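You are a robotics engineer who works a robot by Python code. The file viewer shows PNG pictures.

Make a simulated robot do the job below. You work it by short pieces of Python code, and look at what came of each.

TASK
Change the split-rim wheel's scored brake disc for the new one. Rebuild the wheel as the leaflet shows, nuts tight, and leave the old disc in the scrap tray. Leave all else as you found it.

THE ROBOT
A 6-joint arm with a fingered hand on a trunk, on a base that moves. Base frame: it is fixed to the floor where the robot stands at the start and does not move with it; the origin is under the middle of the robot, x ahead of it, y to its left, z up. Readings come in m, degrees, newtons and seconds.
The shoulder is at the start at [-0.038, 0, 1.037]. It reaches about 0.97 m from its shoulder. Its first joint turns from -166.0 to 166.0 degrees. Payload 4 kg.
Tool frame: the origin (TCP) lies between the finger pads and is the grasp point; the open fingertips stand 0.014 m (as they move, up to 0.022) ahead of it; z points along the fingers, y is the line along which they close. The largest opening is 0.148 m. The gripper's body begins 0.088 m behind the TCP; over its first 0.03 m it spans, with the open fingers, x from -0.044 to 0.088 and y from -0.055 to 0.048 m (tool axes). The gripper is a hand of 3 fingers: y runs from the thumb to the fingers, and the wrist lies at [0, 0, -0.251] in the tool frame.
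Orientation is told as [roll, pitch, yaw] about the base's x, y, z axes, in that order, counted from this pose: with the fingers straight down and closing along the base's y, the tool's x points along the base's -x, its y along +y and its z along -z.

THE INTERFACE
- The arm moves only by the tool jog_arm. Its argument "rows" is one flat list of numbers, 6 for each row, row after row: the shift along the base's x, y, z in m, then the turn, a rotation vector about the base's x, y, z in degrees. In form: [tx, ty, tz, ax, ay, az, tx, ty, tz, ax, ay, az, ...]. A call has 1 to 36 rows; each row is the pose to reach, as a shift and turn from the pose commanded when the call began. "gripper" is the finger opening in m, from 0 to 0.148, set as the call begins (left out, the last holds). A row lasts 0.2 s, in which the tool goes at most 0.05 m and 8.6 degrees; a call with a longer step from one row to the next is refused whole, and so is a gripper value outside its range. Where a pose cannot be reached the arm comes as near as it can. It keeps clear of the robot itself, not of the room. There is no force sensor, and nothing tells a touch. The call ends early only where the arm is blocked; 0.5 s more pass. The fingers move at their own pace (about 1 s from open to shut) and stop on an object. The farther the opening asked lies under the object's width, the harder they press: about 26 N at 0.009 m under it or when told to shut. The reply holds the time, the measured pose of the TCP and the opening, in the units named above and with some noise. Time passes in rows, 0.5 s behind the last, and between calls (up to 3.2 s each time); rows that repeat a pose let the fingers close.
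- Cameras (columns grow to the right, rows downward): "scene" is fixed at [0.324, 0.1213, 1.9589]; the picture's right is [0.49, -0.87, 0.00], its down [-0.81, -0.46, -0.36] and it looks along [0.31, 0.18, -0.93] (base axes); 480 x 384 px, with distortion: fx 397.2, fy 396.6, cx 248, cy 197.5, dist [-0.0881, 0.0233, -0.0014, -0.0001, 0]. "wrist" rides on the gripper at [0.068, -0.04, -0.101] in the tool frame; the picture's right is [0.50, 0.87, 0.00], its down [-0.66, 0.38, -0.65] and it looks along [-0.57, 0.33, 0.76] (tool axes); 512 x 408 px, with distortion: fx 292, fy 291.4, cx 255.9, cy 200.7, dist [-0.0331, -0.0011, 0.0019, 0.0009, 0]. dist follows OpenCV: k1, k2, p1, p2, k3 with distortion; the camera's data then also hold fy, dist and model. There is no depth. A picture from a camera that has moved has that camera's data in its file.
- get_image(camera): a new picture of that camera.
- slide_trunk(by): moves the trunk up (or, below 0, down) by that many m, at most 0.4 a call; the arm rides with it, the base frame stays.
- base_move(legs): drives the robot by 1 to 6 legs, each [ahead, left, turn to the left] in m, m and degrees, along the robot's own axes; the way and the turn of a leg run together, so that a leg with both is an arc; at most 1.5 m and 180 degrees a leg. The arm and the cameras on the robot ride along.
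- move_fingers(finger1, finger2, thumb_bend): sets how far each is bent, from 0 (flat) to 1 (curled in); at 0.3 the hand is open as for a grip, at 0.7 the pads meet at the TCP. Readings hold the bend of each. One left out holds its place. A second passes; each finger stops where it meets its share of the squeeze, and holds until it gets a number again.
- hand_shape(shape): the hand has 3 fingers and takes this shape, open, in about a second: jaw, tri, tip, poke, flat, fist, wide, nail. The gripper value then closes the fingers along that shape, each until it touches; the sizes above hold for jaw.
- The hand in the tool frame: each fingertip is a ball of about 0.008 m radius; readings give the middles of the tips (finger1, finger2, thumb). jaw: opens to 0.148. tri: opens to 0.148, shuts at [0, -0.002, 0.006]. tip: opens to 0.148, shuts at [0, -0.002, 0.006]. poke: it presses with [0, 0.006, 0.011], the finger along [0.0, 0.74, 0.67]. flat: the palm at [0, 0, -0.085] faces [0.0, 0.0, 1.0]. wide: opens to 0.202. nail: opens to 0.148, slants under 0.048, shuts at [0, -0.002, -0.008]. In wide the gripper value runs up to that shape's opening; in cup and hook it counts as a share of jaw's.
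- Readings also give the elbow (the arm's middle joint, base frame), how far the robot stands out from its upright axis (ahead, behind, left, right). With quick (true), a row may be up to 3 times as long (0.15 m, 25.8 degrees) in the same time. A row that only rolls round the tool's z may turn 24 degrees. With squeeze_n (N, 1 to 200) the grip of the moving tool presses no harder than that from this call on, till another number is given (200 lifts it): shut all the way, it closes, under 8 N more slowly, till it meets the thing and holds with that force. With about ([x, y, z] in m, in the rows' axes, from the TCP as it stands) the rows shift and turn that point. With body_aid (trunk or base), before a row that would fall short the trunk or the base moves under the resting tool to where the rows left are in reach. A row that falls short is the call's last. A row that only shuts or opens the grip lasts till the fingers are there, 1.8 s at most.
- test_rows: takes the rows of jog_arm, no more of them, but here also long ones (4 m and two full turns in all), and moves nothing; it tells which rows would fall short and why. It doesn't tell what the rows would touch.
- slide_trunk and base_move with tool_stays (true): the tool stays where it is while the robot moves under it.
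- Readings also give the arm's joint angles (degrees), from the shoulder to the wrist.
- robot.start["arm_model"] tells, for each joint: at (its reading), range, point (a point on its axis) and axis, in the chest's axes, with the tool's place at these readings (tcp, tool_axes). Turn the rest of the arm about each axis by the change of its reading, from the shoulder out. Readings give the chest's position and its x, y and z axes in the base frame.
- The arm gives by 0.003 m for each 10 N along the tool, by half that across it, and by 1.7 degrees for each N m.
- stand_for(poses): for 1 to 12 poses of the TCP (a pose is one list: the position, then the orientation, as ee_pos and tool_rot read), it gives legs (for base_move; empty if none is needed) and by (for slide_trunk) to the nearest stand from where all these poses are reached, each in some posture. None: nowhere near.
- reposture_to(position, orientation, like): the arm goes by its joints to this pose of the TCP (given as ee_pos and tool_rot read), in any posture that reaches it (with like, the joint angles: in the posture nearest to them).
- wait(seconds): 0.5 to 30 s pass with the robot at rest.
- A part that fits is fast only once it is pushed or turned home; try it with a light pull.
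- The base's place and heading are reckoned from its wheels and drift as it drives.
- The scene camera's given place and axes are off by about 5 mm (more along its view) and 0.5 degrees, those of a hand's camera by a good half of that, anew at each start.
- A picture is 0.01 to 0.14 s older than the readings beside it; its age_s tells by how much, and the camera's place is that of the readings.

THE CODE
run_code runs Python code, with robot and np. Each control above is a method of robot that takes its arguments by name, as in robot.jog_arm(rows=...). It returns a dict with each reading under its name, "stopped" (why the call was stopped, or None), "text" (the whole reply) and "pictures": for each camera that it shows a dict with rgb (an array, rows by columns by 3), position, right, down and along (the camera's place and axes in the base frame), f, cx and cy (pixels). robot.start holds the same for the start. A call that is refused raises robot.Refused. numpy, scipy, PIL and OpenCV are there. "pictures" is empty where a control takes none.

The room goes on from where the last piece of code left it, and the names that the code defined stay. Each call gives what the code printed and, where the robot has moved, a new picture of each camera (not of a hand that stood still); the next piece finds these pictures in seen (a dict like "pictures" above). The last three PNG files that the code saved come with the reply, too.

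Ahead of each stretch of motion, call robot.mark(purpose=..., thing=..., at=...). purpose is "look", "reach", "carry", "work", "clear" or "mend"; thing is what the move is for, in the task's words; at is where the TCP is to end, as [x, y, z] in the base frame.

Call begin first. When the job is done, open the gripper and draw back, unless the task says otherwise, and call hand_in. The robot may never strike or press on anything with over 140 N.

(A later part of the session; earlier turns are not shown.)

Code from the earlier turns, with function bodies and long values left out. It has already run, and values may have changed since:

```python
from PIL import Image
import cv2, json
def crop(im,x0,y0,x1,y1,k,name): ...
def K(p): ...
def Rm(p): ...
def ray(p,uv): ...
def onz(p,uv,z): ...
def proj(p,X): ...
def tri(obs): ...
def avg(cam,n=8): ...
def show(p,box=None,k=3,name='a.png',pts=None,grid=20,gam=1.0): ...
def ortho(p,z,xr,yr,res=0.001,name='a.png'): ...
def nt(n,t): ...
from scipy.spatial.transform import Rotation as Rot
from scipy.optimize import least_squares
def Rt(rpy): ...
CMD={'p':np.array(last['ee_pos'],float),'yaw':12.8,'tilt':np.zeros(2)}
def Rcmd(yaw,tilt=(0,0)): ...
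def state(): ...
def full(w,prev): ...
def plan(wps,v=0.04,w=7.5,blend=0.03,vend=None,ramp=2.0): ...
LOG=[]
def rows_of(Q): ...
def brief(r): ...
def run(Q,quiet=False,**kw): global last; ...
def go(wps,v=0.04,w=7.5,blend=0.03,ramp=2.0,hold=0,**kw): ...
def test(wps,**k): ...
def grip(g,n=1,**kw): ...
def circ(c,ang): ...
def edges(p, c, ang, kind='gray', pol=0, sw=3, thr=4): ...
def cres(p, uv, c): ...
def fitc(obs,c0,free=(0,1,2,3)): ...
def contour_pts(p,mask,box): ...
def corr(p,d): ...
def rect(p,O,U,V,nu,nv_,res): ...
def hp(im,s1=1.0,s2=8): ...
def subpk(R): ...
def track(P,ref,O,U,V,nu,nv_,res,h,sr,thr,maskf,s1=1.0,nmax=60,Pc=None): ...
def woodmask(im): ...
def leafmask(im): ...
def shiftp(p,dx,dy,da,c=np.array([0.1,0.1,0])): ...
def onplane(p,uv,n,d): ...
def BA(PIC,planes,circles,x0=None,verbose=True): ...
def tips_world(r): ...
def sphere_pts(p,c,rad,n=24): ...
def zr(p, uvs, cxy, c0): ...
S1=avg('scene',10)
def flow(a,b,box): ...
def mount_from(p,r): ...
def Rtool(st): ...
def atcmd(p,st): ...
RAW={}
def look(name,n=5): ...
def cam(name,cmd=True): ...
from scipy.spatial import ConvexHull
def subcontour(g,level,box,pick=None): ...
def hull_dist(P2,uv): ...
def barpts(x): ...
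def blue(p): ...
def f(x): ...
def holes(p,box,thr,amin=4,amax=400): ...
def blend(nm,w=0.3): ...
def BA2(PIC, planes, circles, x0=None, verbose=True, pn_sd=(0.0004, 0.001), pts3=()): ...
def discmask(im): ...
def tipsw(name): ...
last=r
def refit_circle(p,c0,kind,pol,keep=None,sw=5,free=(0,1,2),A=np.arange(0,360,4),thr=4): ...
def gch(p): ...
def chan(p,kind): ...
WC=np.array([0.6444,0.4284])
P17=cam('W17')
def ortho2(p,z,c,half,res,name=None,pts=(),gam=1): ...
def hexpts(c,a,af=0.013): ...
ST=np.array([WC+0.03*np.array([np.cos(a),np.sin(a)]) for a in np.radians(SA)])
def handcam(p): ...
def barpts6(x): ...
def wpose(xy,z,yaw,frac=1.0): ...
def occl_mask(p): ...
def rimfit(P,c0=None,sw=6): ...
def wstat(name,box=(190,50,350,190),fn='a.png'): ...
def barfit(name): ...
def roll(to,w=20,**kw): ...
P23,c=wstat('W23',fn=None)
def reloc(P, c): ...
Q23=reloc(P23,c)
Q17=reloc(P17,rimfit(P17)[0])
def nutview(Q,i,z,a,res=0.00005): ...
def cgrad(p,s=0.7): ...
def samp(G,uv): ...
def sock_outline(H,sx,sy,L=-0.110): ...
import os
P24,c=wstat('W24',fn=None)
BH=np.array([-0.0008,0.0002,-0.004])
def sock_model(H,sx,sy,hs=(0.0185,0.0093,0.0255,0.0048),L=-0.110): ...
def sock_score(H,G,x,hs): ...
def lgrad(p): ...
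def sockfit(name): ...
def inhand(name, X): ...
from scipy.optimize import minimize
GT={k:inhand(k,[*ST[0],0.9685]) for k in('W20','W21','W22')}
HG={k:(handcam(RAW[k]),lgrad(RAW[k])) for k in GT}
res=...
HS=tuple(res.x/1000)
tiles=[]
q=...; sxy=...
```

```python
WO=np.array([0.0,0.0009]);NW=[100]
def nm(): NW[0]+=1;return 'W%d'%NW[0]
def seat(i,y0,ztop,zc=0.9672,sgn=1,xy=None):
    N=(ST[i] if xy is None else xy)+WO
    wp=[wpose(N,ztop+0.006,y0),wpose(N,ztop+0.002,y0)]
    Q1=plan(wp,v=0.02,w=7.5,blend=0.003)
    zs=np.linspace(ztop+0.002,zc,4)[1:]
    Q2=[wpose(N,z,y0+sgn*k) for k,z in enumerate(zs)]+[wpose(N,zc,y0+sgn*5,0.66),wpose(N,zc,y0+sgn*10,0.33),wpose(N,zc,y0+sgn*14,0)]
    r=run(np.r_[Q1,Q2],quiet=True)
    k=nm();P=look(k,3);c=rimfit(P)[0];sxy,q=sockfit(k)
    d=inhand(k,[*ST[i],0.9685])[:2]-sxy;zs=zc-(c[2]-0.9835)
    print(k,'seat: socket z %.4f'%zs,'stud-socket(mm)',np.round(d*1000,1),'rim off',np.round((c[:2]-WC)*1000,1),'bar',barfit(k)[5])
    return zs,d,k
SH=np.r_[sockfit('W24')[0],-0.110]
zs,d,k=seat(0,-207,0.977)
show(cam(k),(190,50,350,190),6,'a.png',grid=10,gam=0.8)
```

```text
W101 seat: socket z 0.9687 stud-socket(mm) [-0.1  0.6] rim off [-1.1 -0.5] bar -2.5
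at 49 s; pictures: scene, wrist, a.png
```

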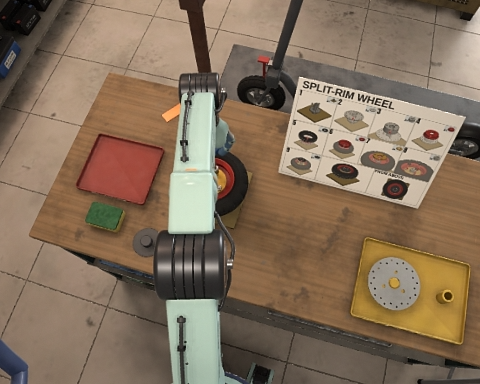

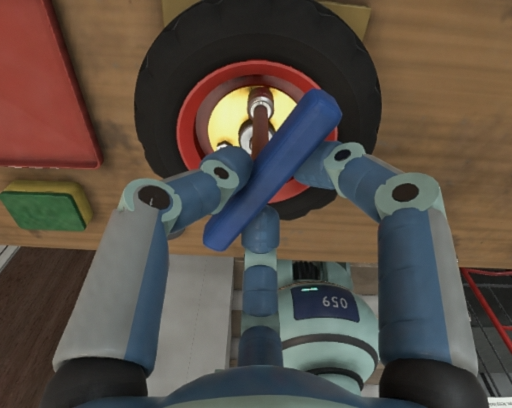

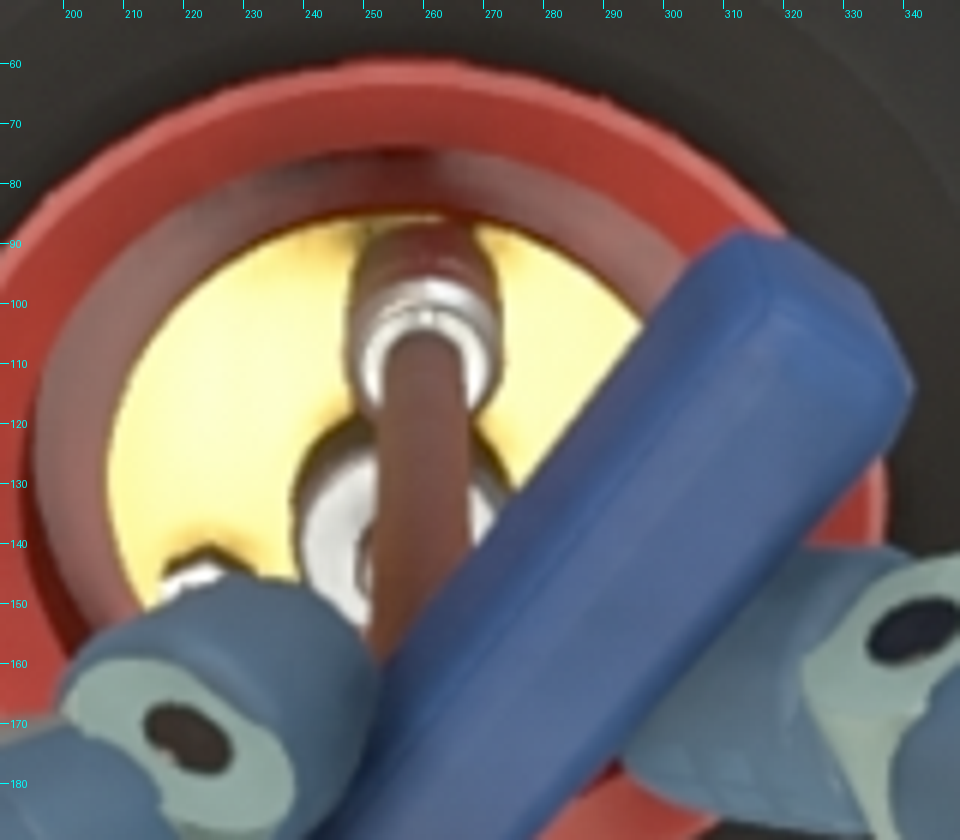

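```python
def nutfit(k,i,Q=None,zr=(0.970,0.986),ref=None,name=None):
    if Q is None: P=cam(k);Q=reloc(P,rimfit(P)[0])
    im=cv2.GaussianBlur(Q['rgb'].astype(np.float32),(0,0),0.6);g=im[...,2]
    gx=cv2.Sobel(g,cv2.CV_32F,1,0,ksize=3)/8;gy=cv2.Sobel(g,cv2.CV_32F,0,1,ksize=3)/8
    c0=ST[i] if ref is None else ref
    def sc(z,a,dx=0,dy=0):
        h=hexpts(c0+[dx,dy],a,0.0126);t=np.linspace(0.12,0.88,6)[:,None]
        X=np.vstack([h[j]*(1-t)+h[(j+1)%6]*t for j in range(6)]);n=np.repeat([[np.cos(np.radians(a+30+60*j)),np.sin(np.radians(a+30+60*j))] for j in range(6)],6,0)
        uv=proj(Q,np.c_[X,np.full(36,z)]);d=proj(Q,np.c_[X-n*0.0005,np.full(36,z)])-uv;d/=np.linalg.norm(d,axis=1,keepdims=True)
        return (samp(gx,uv)*d[:,0]+samp(gy,uv)*d[:,1]).mean()
    b=max((sc(z,a),z,a) for z in np.arange(*zr,0.0005) for a in np.arange(0,60,3))
    b=max((sc(b[1]+z,b[2]+a),b[1]+z,b[2]+a) for z in np.arange(-5,6)*0.0001 for a in np.arange(-3,3.1,0.5))
    fr=minimize(lambda x:-sc(b[1],x[0],x[1]/1000,x[2]/1000),[b[2],0.01,0.01],method='Nelder-Mead',options=dict(initial_simplex=np.array([b[2],0,0])+np.vstack([np.zeros(3),np.diag([2,.3,.3])])))
    if name: ortho2(Q,b[1],c0,0.014,0.00005,name,np.vstack([hexpts(c0,b[2],0.0126),[c0]]))
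    return round(b[1],4),round(fr.x[0]%60,1),round(b[0],1),np.round(fr.x[1:],2)
print([nutfit('W17',i) for i in range(3)],nutfit('W23',0),nutfit('W23',2),nutfit('W24',0))
def lift(dz=0.035):
    p=CMD['p'].copy();return go([[p[0],p[1],p[2]+dz]],v=0.014,quiet=True)
roll(101,quiet=True);k=nm();P=look(k,3);print('end z',0.9672-(rimfit(P)[0][2]-0.9835))
lift();k=nm();P=look(k,4);print(k,nutfit(k,0,name='a.png'),sockfit(k))
```

```text
[(np.float64(0.9733), np.float64(9.5), np.float64(37.4), array([ 0.02, -0.07])), (np.float64(0.9733), np.float64(12.1), np.float64(44.3), array([-0.03, -0.03])), (np.float64(0.9735), np.float64(13.0), np.float64(32.2), array([-0.02, -0.02]))] (np.float64(0.9737), np.float64(3.9), np.float64(30.5), array([0.26, 0.22])) (np.float64(0.9723), np.float64(11.6), np.float64(46.5), array([-0.01, -0.04])) (np.float64(0.9738), np.float64(5.4), np.float64(32.1), array([-0.03,  0.04]))
end z 0.9691582438264289
W103 (np.float64(0.9747), np.float64(1.3), np.float64(25.6), array([0.37, 0.26])) (array([-0.0001,  0.0054]), np.float64(31.594414628395302))
at 54 s; pictures: scene, wrist, a.png
```

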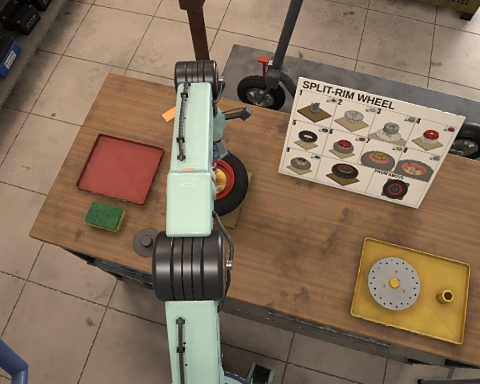

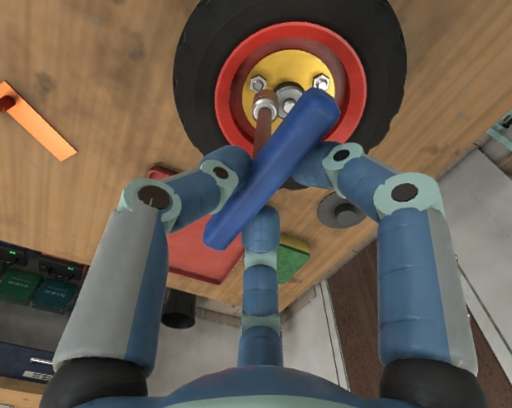

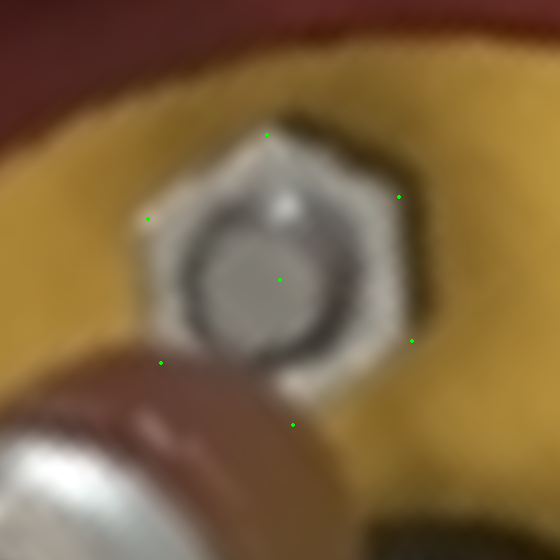

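```python
def rollQ(s0,to,w=23.5,ease=(2.0,2.0)):
    d=to-s0[3];n=max(1,int(np.ceil(abs(d)/w)))
    while True:
        k=np.arange(n)+1;sp=np.minimum(1,np.minimum(k/ease[0],(n+1-k)/ease[1]))
        if sp.sum()*w>=abs(d): break
        n+=1
    Q=np.repeat([s0],n,0);Q[:,3]+=d*np.cumsum(sp)/sp.sum();return Q
def seatQ(i,y0,ztop,zc,sgn):
    N=ST[i]+WO
    Q1=plan([wpose(N,ztop+0.007,y0),wpose(N,ztop+0.002,y0)],v=0.022,w=8,blend=0.003,ramp=1.5)
    zs=np.linspace(ztop+0.002,zc,4)[1:]
    Q2=[wpose(N,z,y0+sgn*k) for k,z in enumerate(zs)]+[wpose(N,zc,y0+sgn*7,0.5),wpose(N,zc,y0+sgn*14,0)]
    return np.r_[Q1,Q2]
def liftQ(s0,dz=0.037):
    Q=np.repeat([s0],5,0);Q[:,2]+=dz*np.array([0,0.15,0.45,0.8,1]);return Q
def measure(i,name=None,**kw):
    global SH
    k=nm();P=look(k,4);sxy,q=sockfit(k);SH=np.r_[sxy,-0.110];nf=nutfit(k,i,name=name,**kw);c=rimfit(P)[0]
    print(k,'nut',i,[float(x) for x in nf[:3]],nf[3],'SH',np.round(sxy*1000,1),'rim',np.round((c[:3]-[*WC,0.9835])*1000,1),'bar',barfit(k)[[0,1,5]],'t',last['time_s'])
    return nf
def aligned(a,near): # hand yaw nearest to near at which the socket fits a nut whose corner points at a
    y=a+30+1.5;return y+60*round((near-y)/60)
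def cycle_off(i,a,ztop,y1=102,zc=0.9675,back=True,name=None):
    y0=aligned(a,-200)
    Q=seatQ(i,y0,max(ztop,0.977),zc,1);Q=np.r_[Q,rollQ(Q[-1],y1)];Q=np.r_[Q,liftQ(Q[-1])]
    run(Q,quiet=True)
    if back: run(rollQ(state(),-205),quiet=True)
    return measure(i,name)
run(rollQ(state(),-205),quiet=True);nf=measure(0)
nf=cycle_off(0,nf[1],nf[0],name='a.png')
```

```text
W104 nut 0 [0.9745, 11.1, 26.6] [ 0.01 -0.06] SH [-0.1  6.1] rim [-0.1  0.8  0.4] bar [ 0.9  0.3 -2. ] t 57.4
W105 nut 0 [0.9763, 2.0, 32.1] [-0.    0.01] SH [1.  7.9] rim [-0.1  0.7 -0.2] bar [ 1.3  0.2 -2.2] t 66.7
at 67 s; pictures: scene, wrist, a.png
```

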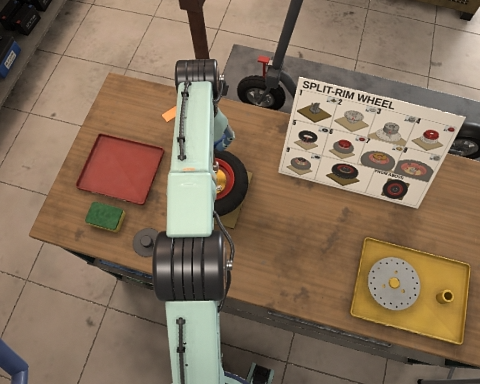

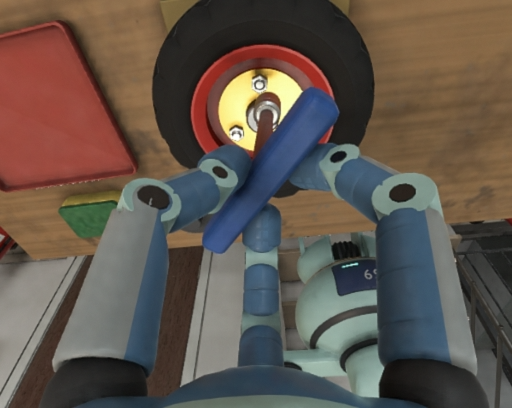

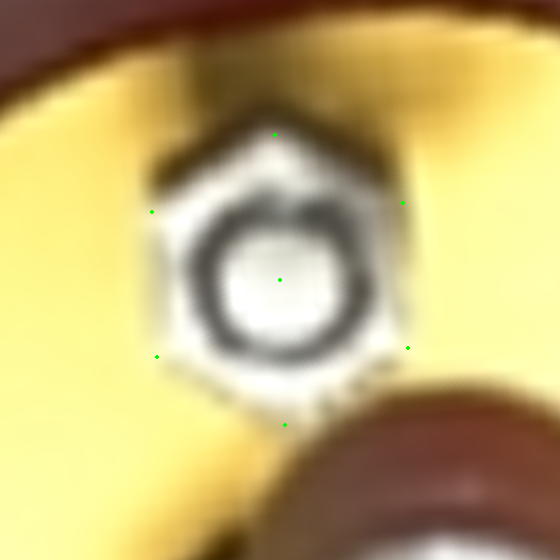

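```python
nf=cycle_off(0,nf[1],nf[0],name='a.png');print(last['fingertips'])
if nf[0]>0.9768: nf=cycle_off(0,nf[1],nf[0],name='b.png');print(last['fingertips'])
```

```text
W106 nut 0 [0.9771, 7.4, 32.5] [-0.01  0.  ] SH [1.5 7.2] rim [1.  1.5 0.2] bar [ 1.4 -0.1 -2.2] t 75.8
[[0.0167, 0.0126, 0.004], [-0.018, 0.0118, 0.005], [-0.0005, -0.013, 0.0092]]
W107 nut 0 [0.9791, 5.1, 25.7] [ 0.19 -0.85] SH [3.  8.6] rim [ 0.4  1.7 -0. ] bar [ 1.3 -0.6 -2.2] t 84.7
[[0.0154, 0.0117, 0.0042], [-0.0172, 0.0121, 0.0052], [-0.0005, -0.013, 0.0092]]
at 85 s; pictures: scene, wrist, a.png, b.png
```

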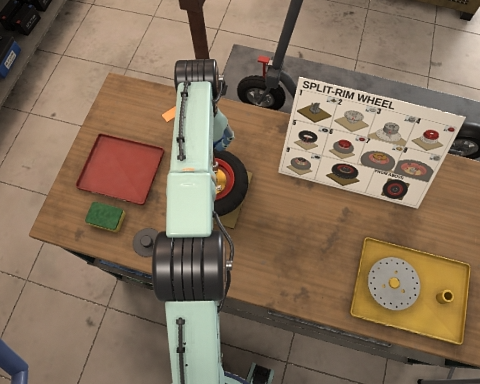

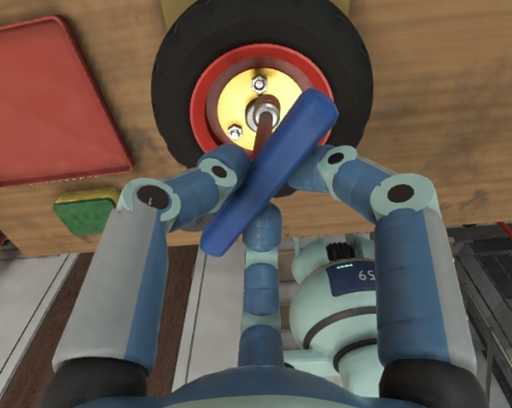

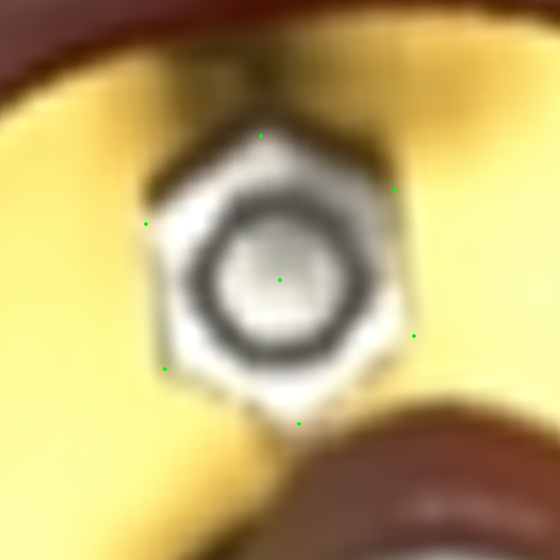

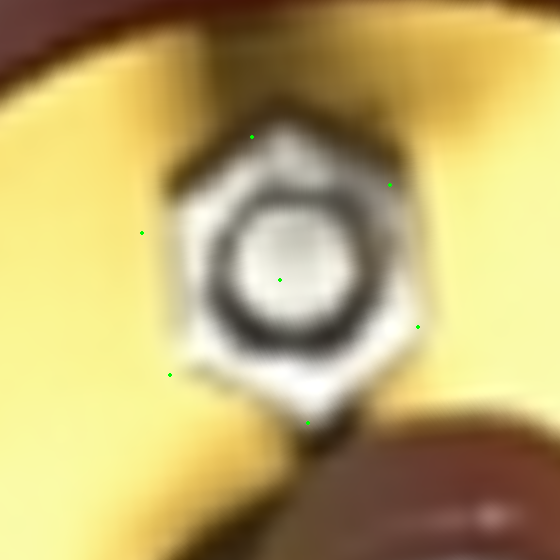

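```python
for st,r_ in LOG[-14:]:
    Re=Rot.from_euler('xyz',r_['tool_rot'],degrees=True)*Rcmd(st[3],st[4:]).inv()
    print(np.round((np.array(r_['ee_pos'])-st[:3])*1000,1),np.round(Re.as_rotvec(degrees=True),1),r_['robot x, y, heading'],r_['chest position'],r_['joint angles'])
S2=avg('scene',8)
for nm_,box in dict(plate=(172,203,212,228),tray=(80,128,125,150),tyreL=(172,160,200,200)).items(): print(nm_,flow(S1,S2,box))
for nm_,box in dict(tray=(70,100,140,185),sponge=(50,190,110,240),nut1=(222,120,248,143),nut0=(247,70,273,95),plate=(150,13,195,45),rim=(185,40,300,80)).items(): print(nm_,[flow(RAW['W104'],RAW[k],box) for k in('W105','W106','W107')])
```

```text
[0.8 2.4 1.9] [0.2 0.1 0. ] [0.1558, 0.1325, 12.8] [0.1045, 0.1186, 1.1422] [-17.9, 35.8, 0.0, 64.0, -1.9, 73.7, 91.3]
[1.8 0.6 2.9] [-0.1 -0.3 -0.2] [0.1558, 0.1325, 12.8] [0.1048, 0.1185, 1.1422] [-18.0, 35.6, 0.0, 64.3, -2.4, 73.4, -158.5]
[ 0.7  0.2 -1.1] [-0.1 -0.  -0.1] [0.1558, 0.1325, 12.8] [0.1048, 0.1187, 1.1422] [-18.1, 34.8, 0.0, 59.6, -2.2, 79.2, -158.6]
[ 1.3 -0.5 -1.7] [ 0.1  0.2 -0.1] [0.1558, 0.1325, 12.8] [0.1049, 0.1187, 1.1422] [-17.9, 34.9, 0.0, 59.5, -1.9, 79.2, 148.1]
[2.3 0.2 1.6] [ 0.3  0.  -0.2] [0.1558, 0.1325, 12.8] [0.1045, 0.1186, 1.1422] [-17.8, 35.9, 0.0, 63.8, -1.9, 73.7, 134.2]
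[1.8 0.1 1.8] [-0.1 -0.2 -0.3] [0.1558, 0.1325, 12.8] [0.1047, 0.1185, 1.1422] [-17.9, 35.8, 0.0, 64.0, -2.3, 73.6, -159.5]
[ 0.6  0.6 -1.5] [-0.   0.1 -0.1] [0.1558, 0.1325, 12.8] [0.1047, 0.1186, 1.1422] [-18.0, 35.1, 0.0, 59.8, -2.1, 78.7, -159.7]
[ 0.7  0.5 -1.1] [0.2 0.1 0.1] [0.1558, 0.1325, 12.8] [0.1049, 0.1187, 1.1422] [-18.0, 35.0, 0.0, 59.8, -2.0, 78.7, 146.0]
[-2.   0.4 -0.3] [ 0.1 -0.2 -0.2] [0.1558, 0.1325, 12.8] [0.1048, 0.1187, 1.1422] [-18.1, 34.5, 0.0, 60.3, -2.2, 78.6, -160.7]
[ 0.1  1.3 -0.6] [-0.1  0.   0.1] [0.1558, 0.1325, 12.8] [0.1049, 0.1186, 1.1422] [-18.1, 35.1, 0.0, 59.4, -2.2, 79.1, 146.2]
[-0.5  0.7 -0.4] [ 0.4 -0.  -0.2] [0.1558, 0.1325, 12.8] [0.1048, 0.1187, 1.1422] [-18.0, 34.7, 0.0, 60.2, -1.8, 78.5, -160.8]
[ 1.4  0.4 -0.6] [ 0.2  0.1 -0.1] [0.1558, 0.1325, 12.8] [0.1048, 0.1186, 1.1422] [-18.0, 34.9, 0.0, 59.6, -2.0, 79.1, 146.2]
[ 0.5 -0.6 -0.1] [-0.   0.1 -0.1] [0.1558, 0.1325, 12.8] [0.1049, 0.1187, 1.1422] [-17.9, 35.0, 0.0, 59.6, -2.1, 79.0, -160.8]
[ 1.1 -0.   0.5] [-0.   0.2  0. ] [0.1558, 0.1325, 12.8] [0.1048, 0.1186, 1.1422] [-18.0, 35.1, 0.0, 59.3, -1.9, 79.3, 146.0]
plate (np.float32(-5.86), np.float32(7.43), 0.4)
tray (np.float32(0.01), np.float32(0.01), 1.0)
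tyreL None
tray [(np.float32(1.12), np.float32(-1.07), 0.98), (np.float32(0.23), np.float32(-1.05), 0.98), (np.float32(-1.86), np.float32(-4.17), 0.93)]
sponge [(np.float32(0.76), np.float32(-1.25), 0.94), (np.float32(0.23), np.float32(-1.02), 0.95), (np.float32(-2.67), np.float32(-4.28), 0.81)]
nut1 [(np.float32(0.03), np.float32(-1.56), 0.97), (np.float32(-0.42), np.float32(-2.27), 0.96), (np.float32(-1.32), np.float32(-2.61), 0.97)]
nut0 [(np.float32(-0.12), np.float32(-0.29), 0.7), (np.float32(-0.45), np.float32(2.65), 0.61), (np.float32(-1.28), np.float32(3.84), 0.65)]
plate [(np.float32(0.13), np.float32(0.02), 0.99), (np.float32(-0.72), np.float32(-1.6), 0.99), (np.float32(0.32), np.float32(-2.57), 0.99)]
rim [(np.float32(-0.07), np.float32(-1.04), 0.98), (np.float32(-0.95), np.float32(-2.37), 0.96), (np.float32(-0.97), np.float32(-1.74), 0.96)]
at 85 s; pictures: none, as the robot has not moved
```

```python
nf=measure(0,'a.png');k='W%d'%NW[0]
print([RAW[j]['age_s'] for j in('W104','W105','W106','W107',k)])
for nm_,box in dict(tray=(70,100,140,185),sponge=(50,190,110,240),nut1=(222,120,248,143),rim=(185,40,300,80),far=(400,10,500,100)).items(): print(nm_,[flow(RAW['W104'],RAW[j],box) for j in('W107',k)],flow(RAW['W104'],seen['wrist'],box))
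show(S2,(160,135,270,240),8,'b.png')
```

```text
W108 nut 0 [0.9792, 5.1, 26.3] [ 0.23 -0.81] SH [3.  8.6] rim [ 0.4  1.7 -0. ] bar [ 1.3 -0.6 -2.2] t 84.7
[0.12, 0.124, 0.112, 0.132, 0.132]
tray [(np.float32(-1.86), np.float32(-4.17), 0.93), (np.float32(-1.87), np.float32(-4.17), 0.93)] (np.float32(-1.86), np.float32(-4.17), 0.93)
sponge [(np.float32(-2.67), np.float32(-4.28), 0.81), (np.float32(-2.66), np.float32(-4.28), 0.81)] (np.float32(-2.7), np.float32(-4.28), 0.81)
nut1 [(np.float32(-1.32), np.float32(-2.61), 0.97), (np.float32(-1.32), np.float32(-2.61), 0.97)] (np.float32(-1.32), np.float32(-2.61), 0.97)
rim [(np.float32(-0.97), np.float32(-1.74), 0.96), (np.float32(-0.97), np.float32(-1.74), 0.96)] (np.float32(-0.97), np.float32(-1.74), 0.96)
far [(np.float32(-3.28), np.float32(2.11), 0.95), (np.float32(-3.26), np.float32(2.11), 0.96)] (np.float32(-3.26), np.float32(2.11), 0.95)
at 85 s; pictures: a.png, b.png
```

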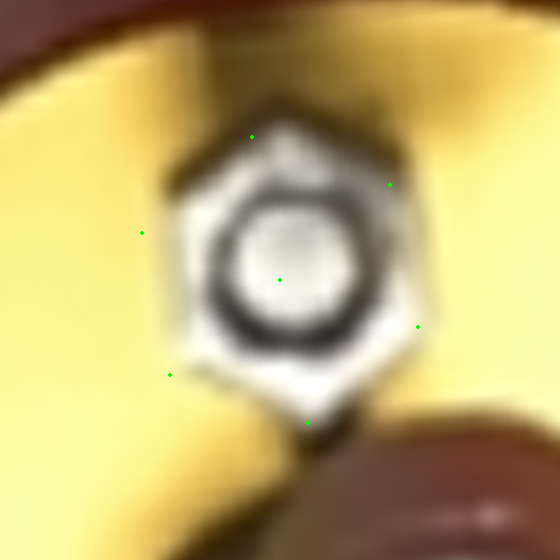

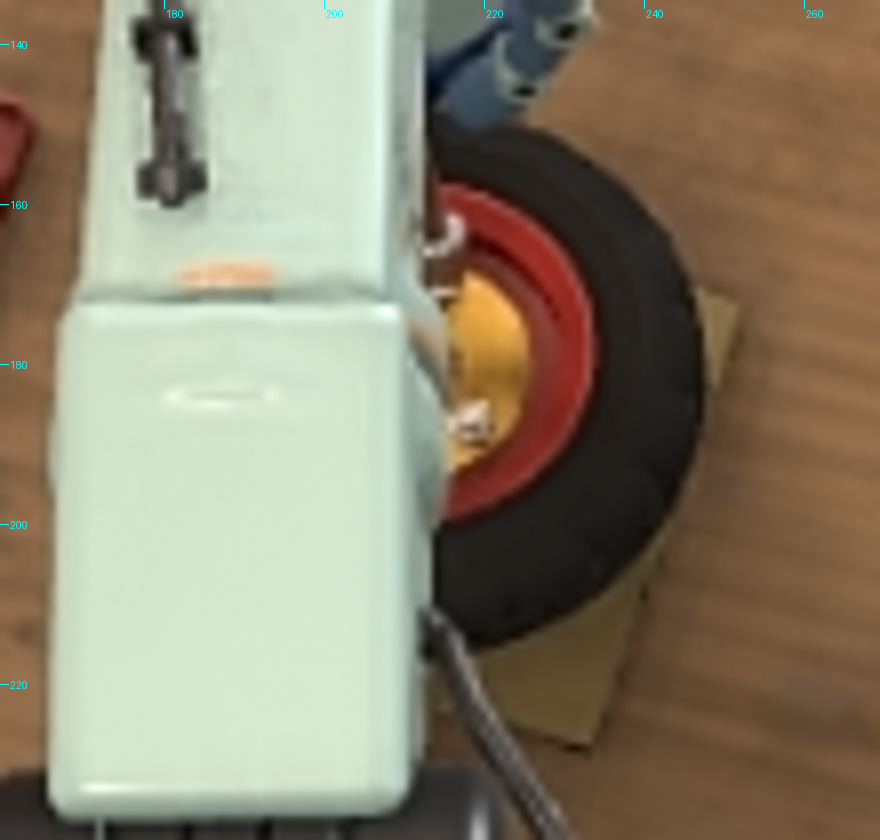

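```python
def liftQ2(i,s0,zc,dz=0.037):
    N=ST[i]+WO;y=s0[3]
    Q=[wpose(N,zc,y-1,0.45),wpose(N,zc+0.002,y-2,0.8),wpose(N,zc+0.008,y-2,0.8),wpose(N,zc+0.018,y-2,0.8),wpose(N,zc+0.03,y-2,0.4),wpose(N,zc+dz,y-2,0)]
    return np.array(Q)
def cycle_off(i,a,ztop,y1=103,zc=0.9675,back=True,name=None):
    y0=aligned(a,-200)
    Q=seatQ(i,y0,max(ztop,0.977),zc,1);Q=np.r_[Q,rollQ(Q[-1],y1)];Q=np.r_[Q,liftQ2(i,Q[-1],zc)]
    run(Q,quiet=True)
    if back:
        Q=rollQ(state(),-203,ease=(2,3));run(np.r_[Q,Q[-1:]],quiet=True)
    return measure(i,name)
print(last['bend'])
nf=cycle_off(0,4.0,0.979,name='a.png');print(last['fingertips'],last['bend'])
```

```text
[0.64, 0.64, 0.7]
W109 nut 0 [0.9781, 10.5, 34.1] [ 0.04 -0.13] SH [2.8 8.2] rim [-0.2  1.2  0.1] bar [ 1.2 -0.9 -1.9] t 93.7
[[0.0154, 0.0117, 0.0042], [-0.0172, 0.0121, 0.0052], [0.0006, -0.0133, 0.0094]] [0.64, 0.64, 0.7]
at 94 s; pictures: scene, wrist, a.png
```

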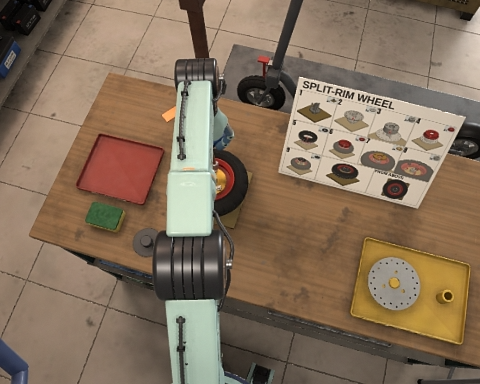

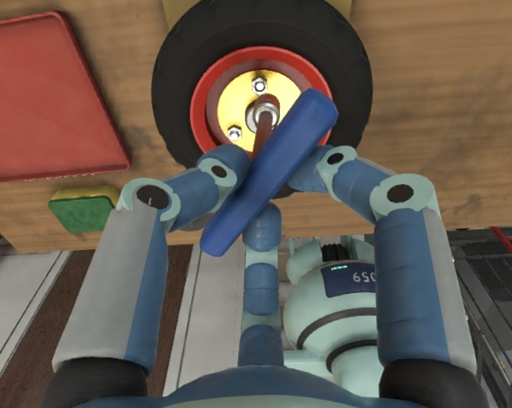

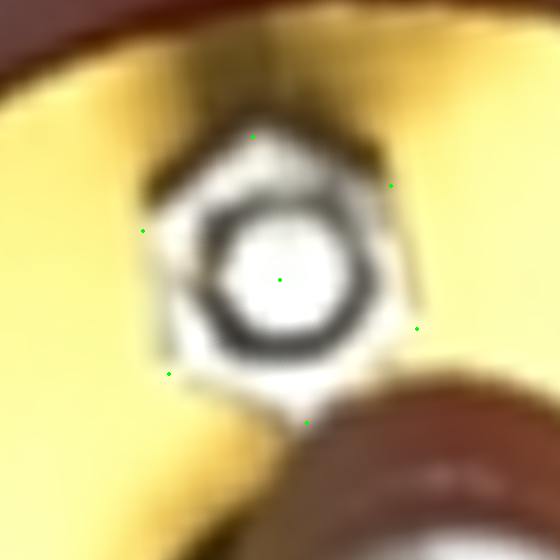

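```python
def studfit(Q,c0,z=0.977,rr=0.003):
    g=cv2.GaussianBlur(Q['rgb'].astype(np.float32),(0,0),0.5).mean(2);gx=cv2.Sobel(g,cv2.CV_32F,1,0,ksize=3)/8;gy=cv2.Sobel(g,cv2.CV_32F,0,1,ksize=3)/8
    def sc(x):
        c=[c0[0]+x[0]/1000,c0[1]+x[1]/1000,z,rr];uv=proj(Q,circ(c,np.arange(0,360,15)));d=proj(Q,c[:3])-uv;d/=np.linalg.norm(d,axis=1,keepdims=True)
        return -(samp(gx,uv)*d[:,0]+samp(gy,uv)*d[:,1]).mean()
    b=min((sc((a,b)),a,b) for a in np.arange(-1.5,1.51,0.1) for b in np.arange(-1.5,1.51,0.1));return np.array(b[1:])
def nutrel(k,i):
    P=cam(k);Q=reloc(P,rimfit(P)[0]);nf=nutfit(k,i,Q);s=studfit(Q,ST[i]);d=np.r_[ST[i],0.977]-Q['position'];par=d[:2]/-d[2]
    n=nf[3]/1000+par*(nf[0]-0.977)   # nut centre as seen on the z=0.977 plane
    return np.round((n-s/1000)@par/(par@par)*1000,1),np.round((n-s/1000)@[-par[1],par[0]]/np.linalg.norm(par)*1000,2)
tiles=[]
for k in('W17','W24','W104','W105','W106','W107','W109'):
    print(k,nutrel(k,0));P=cam(k);Q=reloc(P,rimfit(P)[0]);tiles.append(ortho2(Q,0.977,ST[0],0.011,0.00006,gam=1.6))
Image.fromarray(np.vstack([np.hstack(tiles[:4]),np.hstack(tiles[4:]+[tiles[0]*0])])).save('a.png')
```

```text
W17 (np.float64(-4.4), np.float64(0.04))
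W24 (np.float64(-2.6), np.float64(-0.16))
W104 (np.float64(-3.4), np.float64(-0.2))
W105 (np.float64(-0.5), np.float64(-0.12))
W106 (np.float64(-0.2), np.float64(-0.09))
W107 (np.float64(1.0), np.float64(0.09))
W109 (np.float64(0.6), np.float64(-0.15))
at 94 s; pictures: a.png
```

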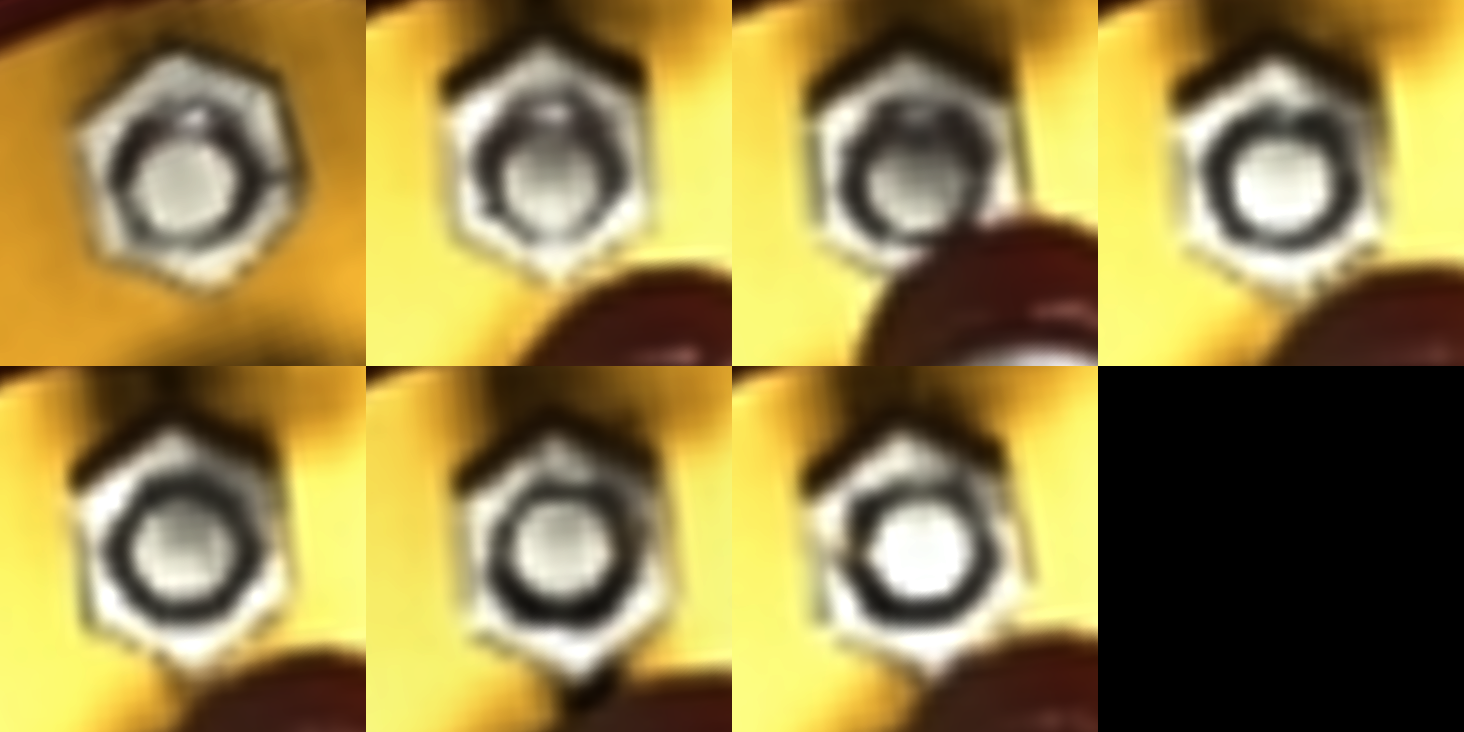

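```python
def sstat(i,zc):
    k=nm();P=look(k,3);c=rimfit(P)[0];sxy,q=sockfit(k)
    d=inhand(k,[*ST[i],0.9685])[:2]-sxy;zs=zc-(c[2]-0.9835)
    print(k,'socket z %.4f'%zs,'stud-socket(mm)',np.round(d*1000,1),'rim off',np.round((c[:2]-WC)*1000,1),'bar',barfit(k),'yaw',last['tool_rot'][2],last['fingertips'])
    return zs,k
def first_off(i,a):
    y0=aligned(a,-200)
    robot.mark(purpose='work',thing='nut',at=list(wpose(ST[i]+WO,0.9675,y0,0)[:3]))
    Q=plan([wpose(ST[i]+WO,0.995,y0)],v=0.025)
    s_save=state();CMD['p'],CMD['yaw'],CMD['tilt']=Q[-1][:3],Q[-1][3],Q[-1][4:]
    Q2=seatQ(i,y0,0.977,0.9672,1)
    CMD['p'],CMD['yaw'],CMD['tilt']=s_save[:3],s_save[3],s_save[4:]
    Q=np.r_[Q,Q2];Q=np.r_[Q,rollQ(Q[-1],y0+40,w=7,ease=(1,1))]
    run(Q,quiet=True);return sstat(i,0.9672)
zs,k=first_off(1,11.5)
show(cam(k),(170,40,350,190),6,'a.png',grid=10,gam=0.8)
```

```text
W110 socket z 0.9698 stud-socket(mm) [-2.3 -0.6] rim off [ 0.2 -0.6] bar [ 1.2 -0.6 -3.3  3.7  0.1 -1.3  0.5] yaw -157.3 [[0.0166, 0.0127, 0.0041], [-0.0172, 0.0121, 0.0052], [0.0003, -0.0124, 0.0095]]
at 97 s; pictures: scene, wrist, a.png
```

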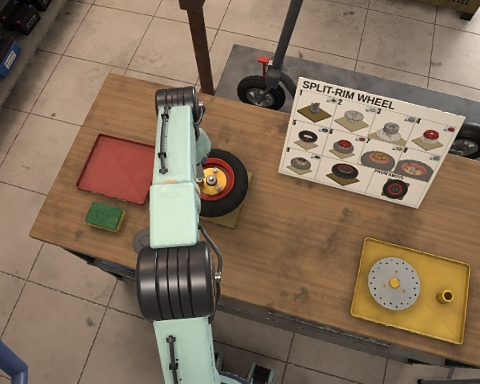

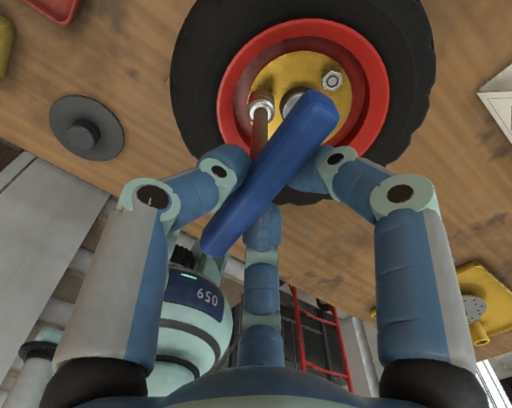

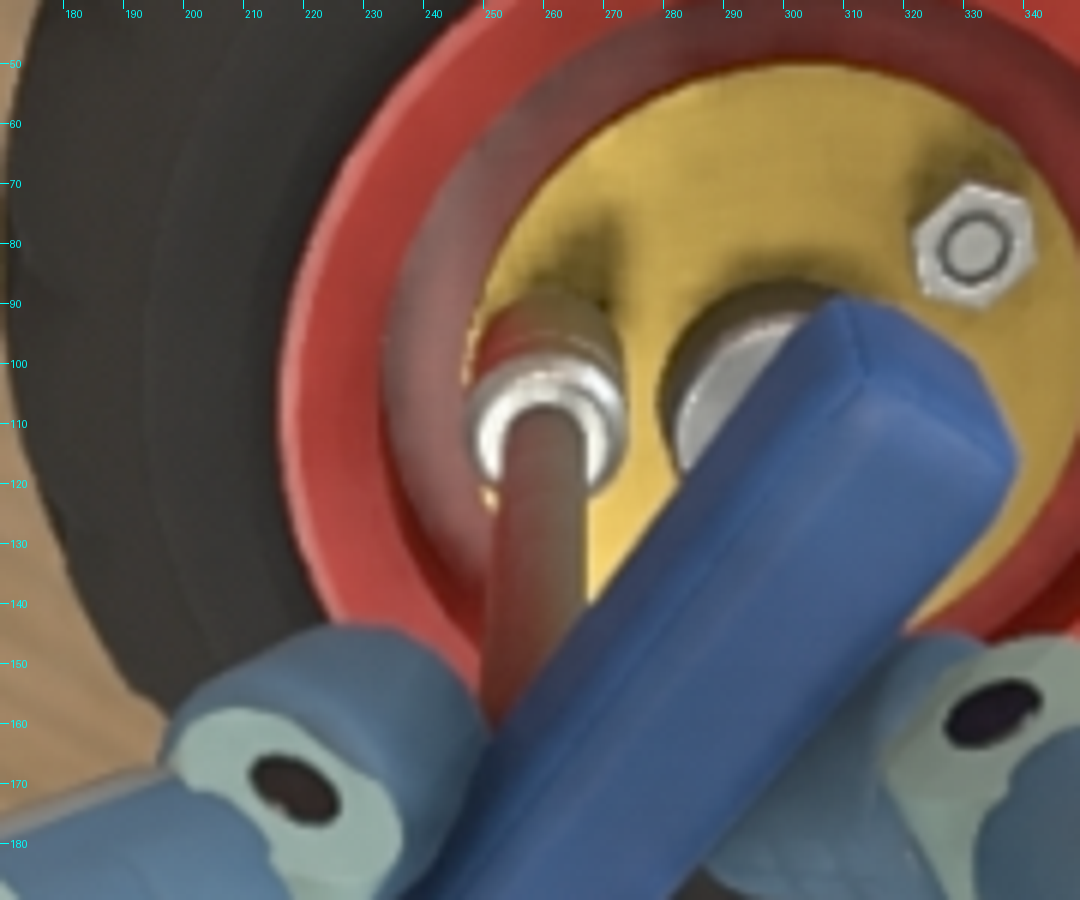

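```python
def barchan(H):
    im=cv2.GaussianBlur(H['rgb'].astype(np.float32),(0,0),0.6);return im
def bar_edges(H,x):
    P2=proj(H,barpts6(x));h=ConvexHull(P2);V_=P2[h.vertices];V_=np.r_[V_,V_[:1]]
    s=np.r_[0,np.cumsum(np.linalg.norm(np.diff(V_,axis=0),axis=1))];t=np.arange(0,s[-1],3.0)
    uv=np.c_[np.interp(t,s,V_[:,0]),np.interp(t,s,V_[:,1])];d=np.roll(uv,-1,0)-np.roll(uv,1,0);d/=np.linalg.norm(d,axis=1,keepdims=True);N=np.c_[d[:,1],-d[:,0]]
    N*=np.sign(((uv-uv.mean(0))*N).sum(1))[:,None]
    im=barchan(H);ss=np.arange(-5,5.01,0.1);out=[]
    for q,n in zip(uv,N):
        pr=samp(im,q+ss[:,None]*n);a=pr[:8].mean(0);b=pr[-8:].mean(0)
        if a[2]-a[0]<15 or b[2]-b[0]>8: continue
        f=(pr-a)@(b-a)/((b-a)@(b-a));i=np.argmax(f>0.5)
        if 5<i<len(ss)-5: out.append(q+n*ss[i])
    return np.array(out)
WL=0.106
def wrenchfit(name,dbg=None):
    H=handcam(RAW[name]);sxy,q=sockfit(name)
    b=np.r_[sxy,-0.110];ax=(BH-b)/np.linalg.norm(BH-b);uvs=proj(H,b+ax*0.021)[0]
    x=np.r_[0,0,-0.004,np.arctan2(sxy[1],0.106),-np.arctan2(sxy[0],0.106),-0.03]
    b0=barfit(name);x[0],x[1],x[2],x[5]=b0[0]/1000,b0[1]/1000,b0[2]/1000,np.radians(b0[5])
    for it in range(3):
        e=bar_edges(H,x)
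        def f(x): return np.r_[hull_dist(proj(H,barpts6(x)),e),3*(proj(H,x[:3]+Rot.from_rotvec(x[3:]).apply([0,0,-WL+0.021]))[0]-uvs)]
        s=least_squares(f,x,x_scale=[.001]*3+[.02]*3,loss='soft_l1',f_scale=.4);x=s.x
    if dbg: show(H,(190,70,360,270),4,dbg,pts=e)
    return x,x[:3]+Rot.from_rotvec(x[3:]).apply([0,0,-WL]),np.median(abs(s.fun)),len(e)
for k,i in(('W18',0),('W19',0),('W20',0),('W21',0),('W22',0),('W24',0),('W101',0),('W102',0),('W104',0),('W105',0),('W107',0),('W109',0),('W110',1)):
    x,sb,m,n=wrenchfit(k,'a.png' if k=='W110' else None);st=RAW[k]['st'];c=rimfit(cam(k))[0]
    sw=Rcmd(st[3],st[4:]).apply(sb)+st[:3]-(c[:3]-[*WC,0.9835])
    print(k,np.round(x[:3]*1000,1),np.round(np.degrees(x[3:]),1),'sock',np.round(sb*1000,1),round(m,2),n,'world',np.round((sw[:2]-ST[i])*1000,1),round(sw[2],4))
```

```text
W18 [-0.1  0.4 -6. ] [5.2 0.6 0.3] sock [  -1.3   10.  -111.5] 0.3 94 world [-0.5 -2. ] 0.9794
W19 [-0.3  0.1 -5.5] [5.1 1.1 1.5] sock [  -2.3    9.4 -111. ] 0.3 95 world [0.5 0.1] 0.9714
W20 [ 0.1  0.2 -6.2] [ 5.4  0.6 -3.3] sock [  -0.7   10.2 -111.7] 0.29 94 world [-0.6  0.7] 0.9674
W21 [ 0.3  0.4 -5.7] [ 0.9  0.6 -3.4] sock [  -0.7    2.1 -111.7] 0.22 90 world [0.2 0.6] 0.9676
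W22 [ 0.5  0.3 -6.4] [-0.5 -0.1 -3. ] sock [   0.7   -0.5 -112.4] 0.34 94 world [-0.3  0.9] 0.9666
W24 [ 0.3 -0.2 -6.6] [ 4.3 -0.1 -2.3] sock [   0.6    7.7 -112.3] 0.31 93 world [-5.4 -6.4] 1.0039
W101 [ 0.3  0.  -6.4] [ 1.  -0.2 -2.7] sock [   0.7    1.8 -112.4] 0.21 92 world [-0.7  0.1] 0.9665
W102 [ 0.5 -0.1 -6.7] [ 0.2  0.1 -2.4] sock [   0.3    0.2 -112.7] 0.29 95 world [-0.5  0.8] 0.9667
W104 [ 0.3 -0.5 -6.9] [ 4.1 -0.2 -2. ] sock [   0.7    7.  -112.7] 0.31 94 world [-4.2 -5.6] 0.9994
W105 [ 0.1 -1.1 -4.7] [ 5.  -0.3 -1.3] sock [   0.7    8.2 -110.3] 0.33 95 world [-4.8 -6.7] 1.0046
W107 [ 0.2 -1.9 -2.3] [ 5.6 -0.7 -1.4] sock [   1.6    8.3 -107.8] 0.3 97 world [-6.1 -7.4] 1.007
W109 [ 0.3 -2.  -2.4] [ 5.4 -0.5 -1.3] sock [   1.3    7.9 -107.9] 0.31 96 world [-4.  -6.3] 1.0069
W110 [ 0.3 -2.  -1.1] [ 2.2  0.1 -1.6] sock [   0.2    2.1 -107. ] 0.22 89 world [-0.4 -0.3] 0.9732
at 97 s; pictures: a.png
```

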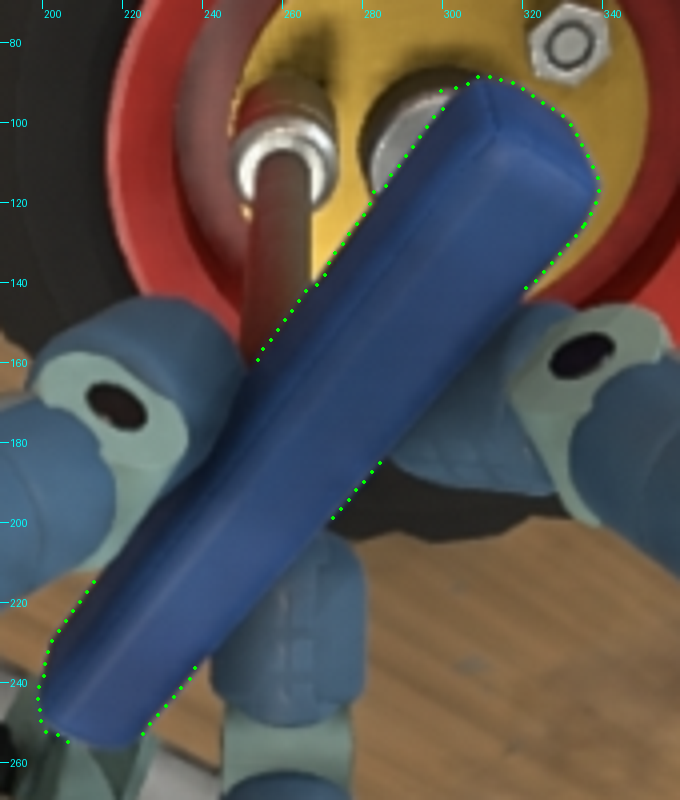

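```python
def wworld(k,i):
    x,sb,m,n=wrenchfit(k);st=RAW[k]['st'];c=rimfit(cam(k))[0]
    sw=Rcmd(st[3],st[4:]).apply(sb)+st[:3]-(c[:3]-[*WC,0.9835])
    print(k,'bar',np.round(x[:3]*1000,1),np.round(np.degrees(x[3:]),1),'sock',np.round(sb*1000,1),'| off stud',np.round((sw[:2]-ST[i])*1000,1),'z %.4f'%sw[2],'rim',np.round((c[:3]-[*WC,0.9835])*1000,1),'yaw %.1f'%st[3],last['fingertips'])
    return x,sb,sw
def sstat(i):
    k=nm();look(k,3);return wworld(k,i)+(k,)
s0=state();Q=rollQ(s0,-118,w=5,ease=(1,1));Q[:,2]-=np.minimum(1,np.arange(1,len(Q)+1)/2)*0.001
run(Q,quiet=True);x,sb,sw,k=sstat(1)
```

```text
W111 bar [ 0.6 -1.5 -2.2] [ 1.3  0.1 -5.6] sock [   0.6    1.  -108.1] | off stud [-0.2  0.1] z 0.9675 rim [ 0.  -0.   0.9] yaw -118.0 [[0.0158, 0.0141, 0.0047], [-0.0175, 0.0107, 0.005], [0.0003, -0.0124, 0.0095]]
at 99 s; pictures: scene, wrist
```

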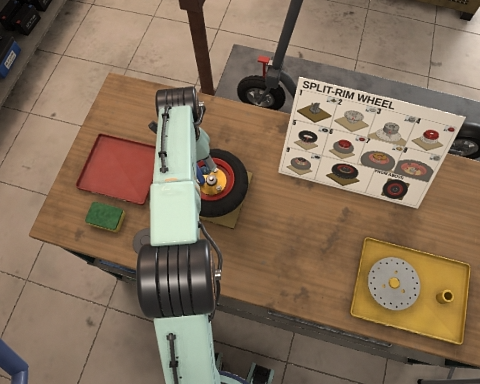

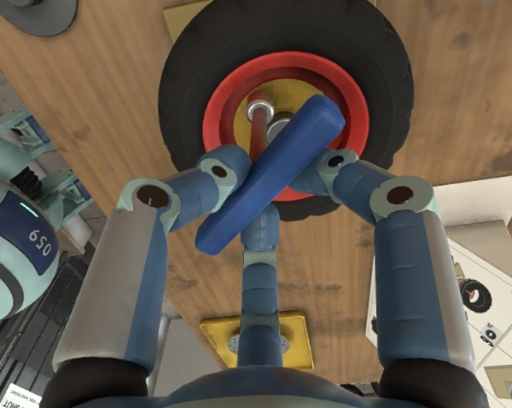

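```python
robot.mark(purpose='mend',thing='socket wrench',at=list(CMD['p']+[0,0,0.004]))
r=robot.move_fingers(finger1=0.55,finger2=0.55,thumb_bend=0.60);last=r
x,sb,sw,k=sstat(1)
```

```text
W112 bar [ 0.8 -1.  -2.2] [-0.4  0.7 -7. ] sock [  -0.5   -1.6 -108.2] | off stud [-0.4  2.1] z 0.9680 rim [-1.6  0.3  0.3] yaw -118.0 [[0.031, 0.0192, 0.0071], [-0.0314, 0.0174, 0.0065], [-0.0009, -0.028, 0.0069]]
at 100 s; pictures: scene, wrist
```

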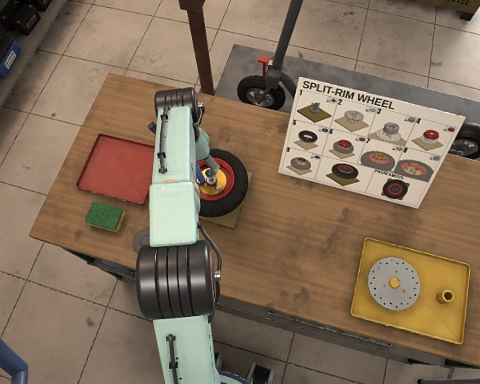

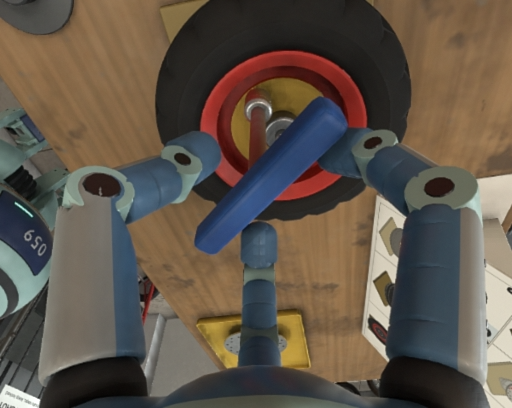

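```python
s0=state();bw=s0[:3]+Rcmd(s0[3]).apply(x[:3]);y=s0[3]+np.degrees(x[5])
tgt=bw-Rcmd(y).apply([0,0.0015,-0.0072])
go([[*tgt,y]],v=0.004,w=4,ramp=0,quiet=True)
r=robot.move_fingers(finger1=0.62,finger2=0.62,thumb_bend=0.76);last=r;print(r['bend'])
x,sb,sw,k=sstat(1)
```

```text
[0.6, 0.6, 0.7]
W113 bar [-2.4  2.  -7.8] [ 0.6  0.1 -0.1] sock [  -2.5    3.1 -113.7] | off stud [0.1 1.2] z 0.9673 rim [0.7 0.9 0.5] yaw -125.0 [[0.0212, 0.0149, 0.0061], [-0.0214, 0.0156, 0.0073], [0.0001, -0.0113, 0.0069]]
at 102 s; pictures: scene, wrist
```

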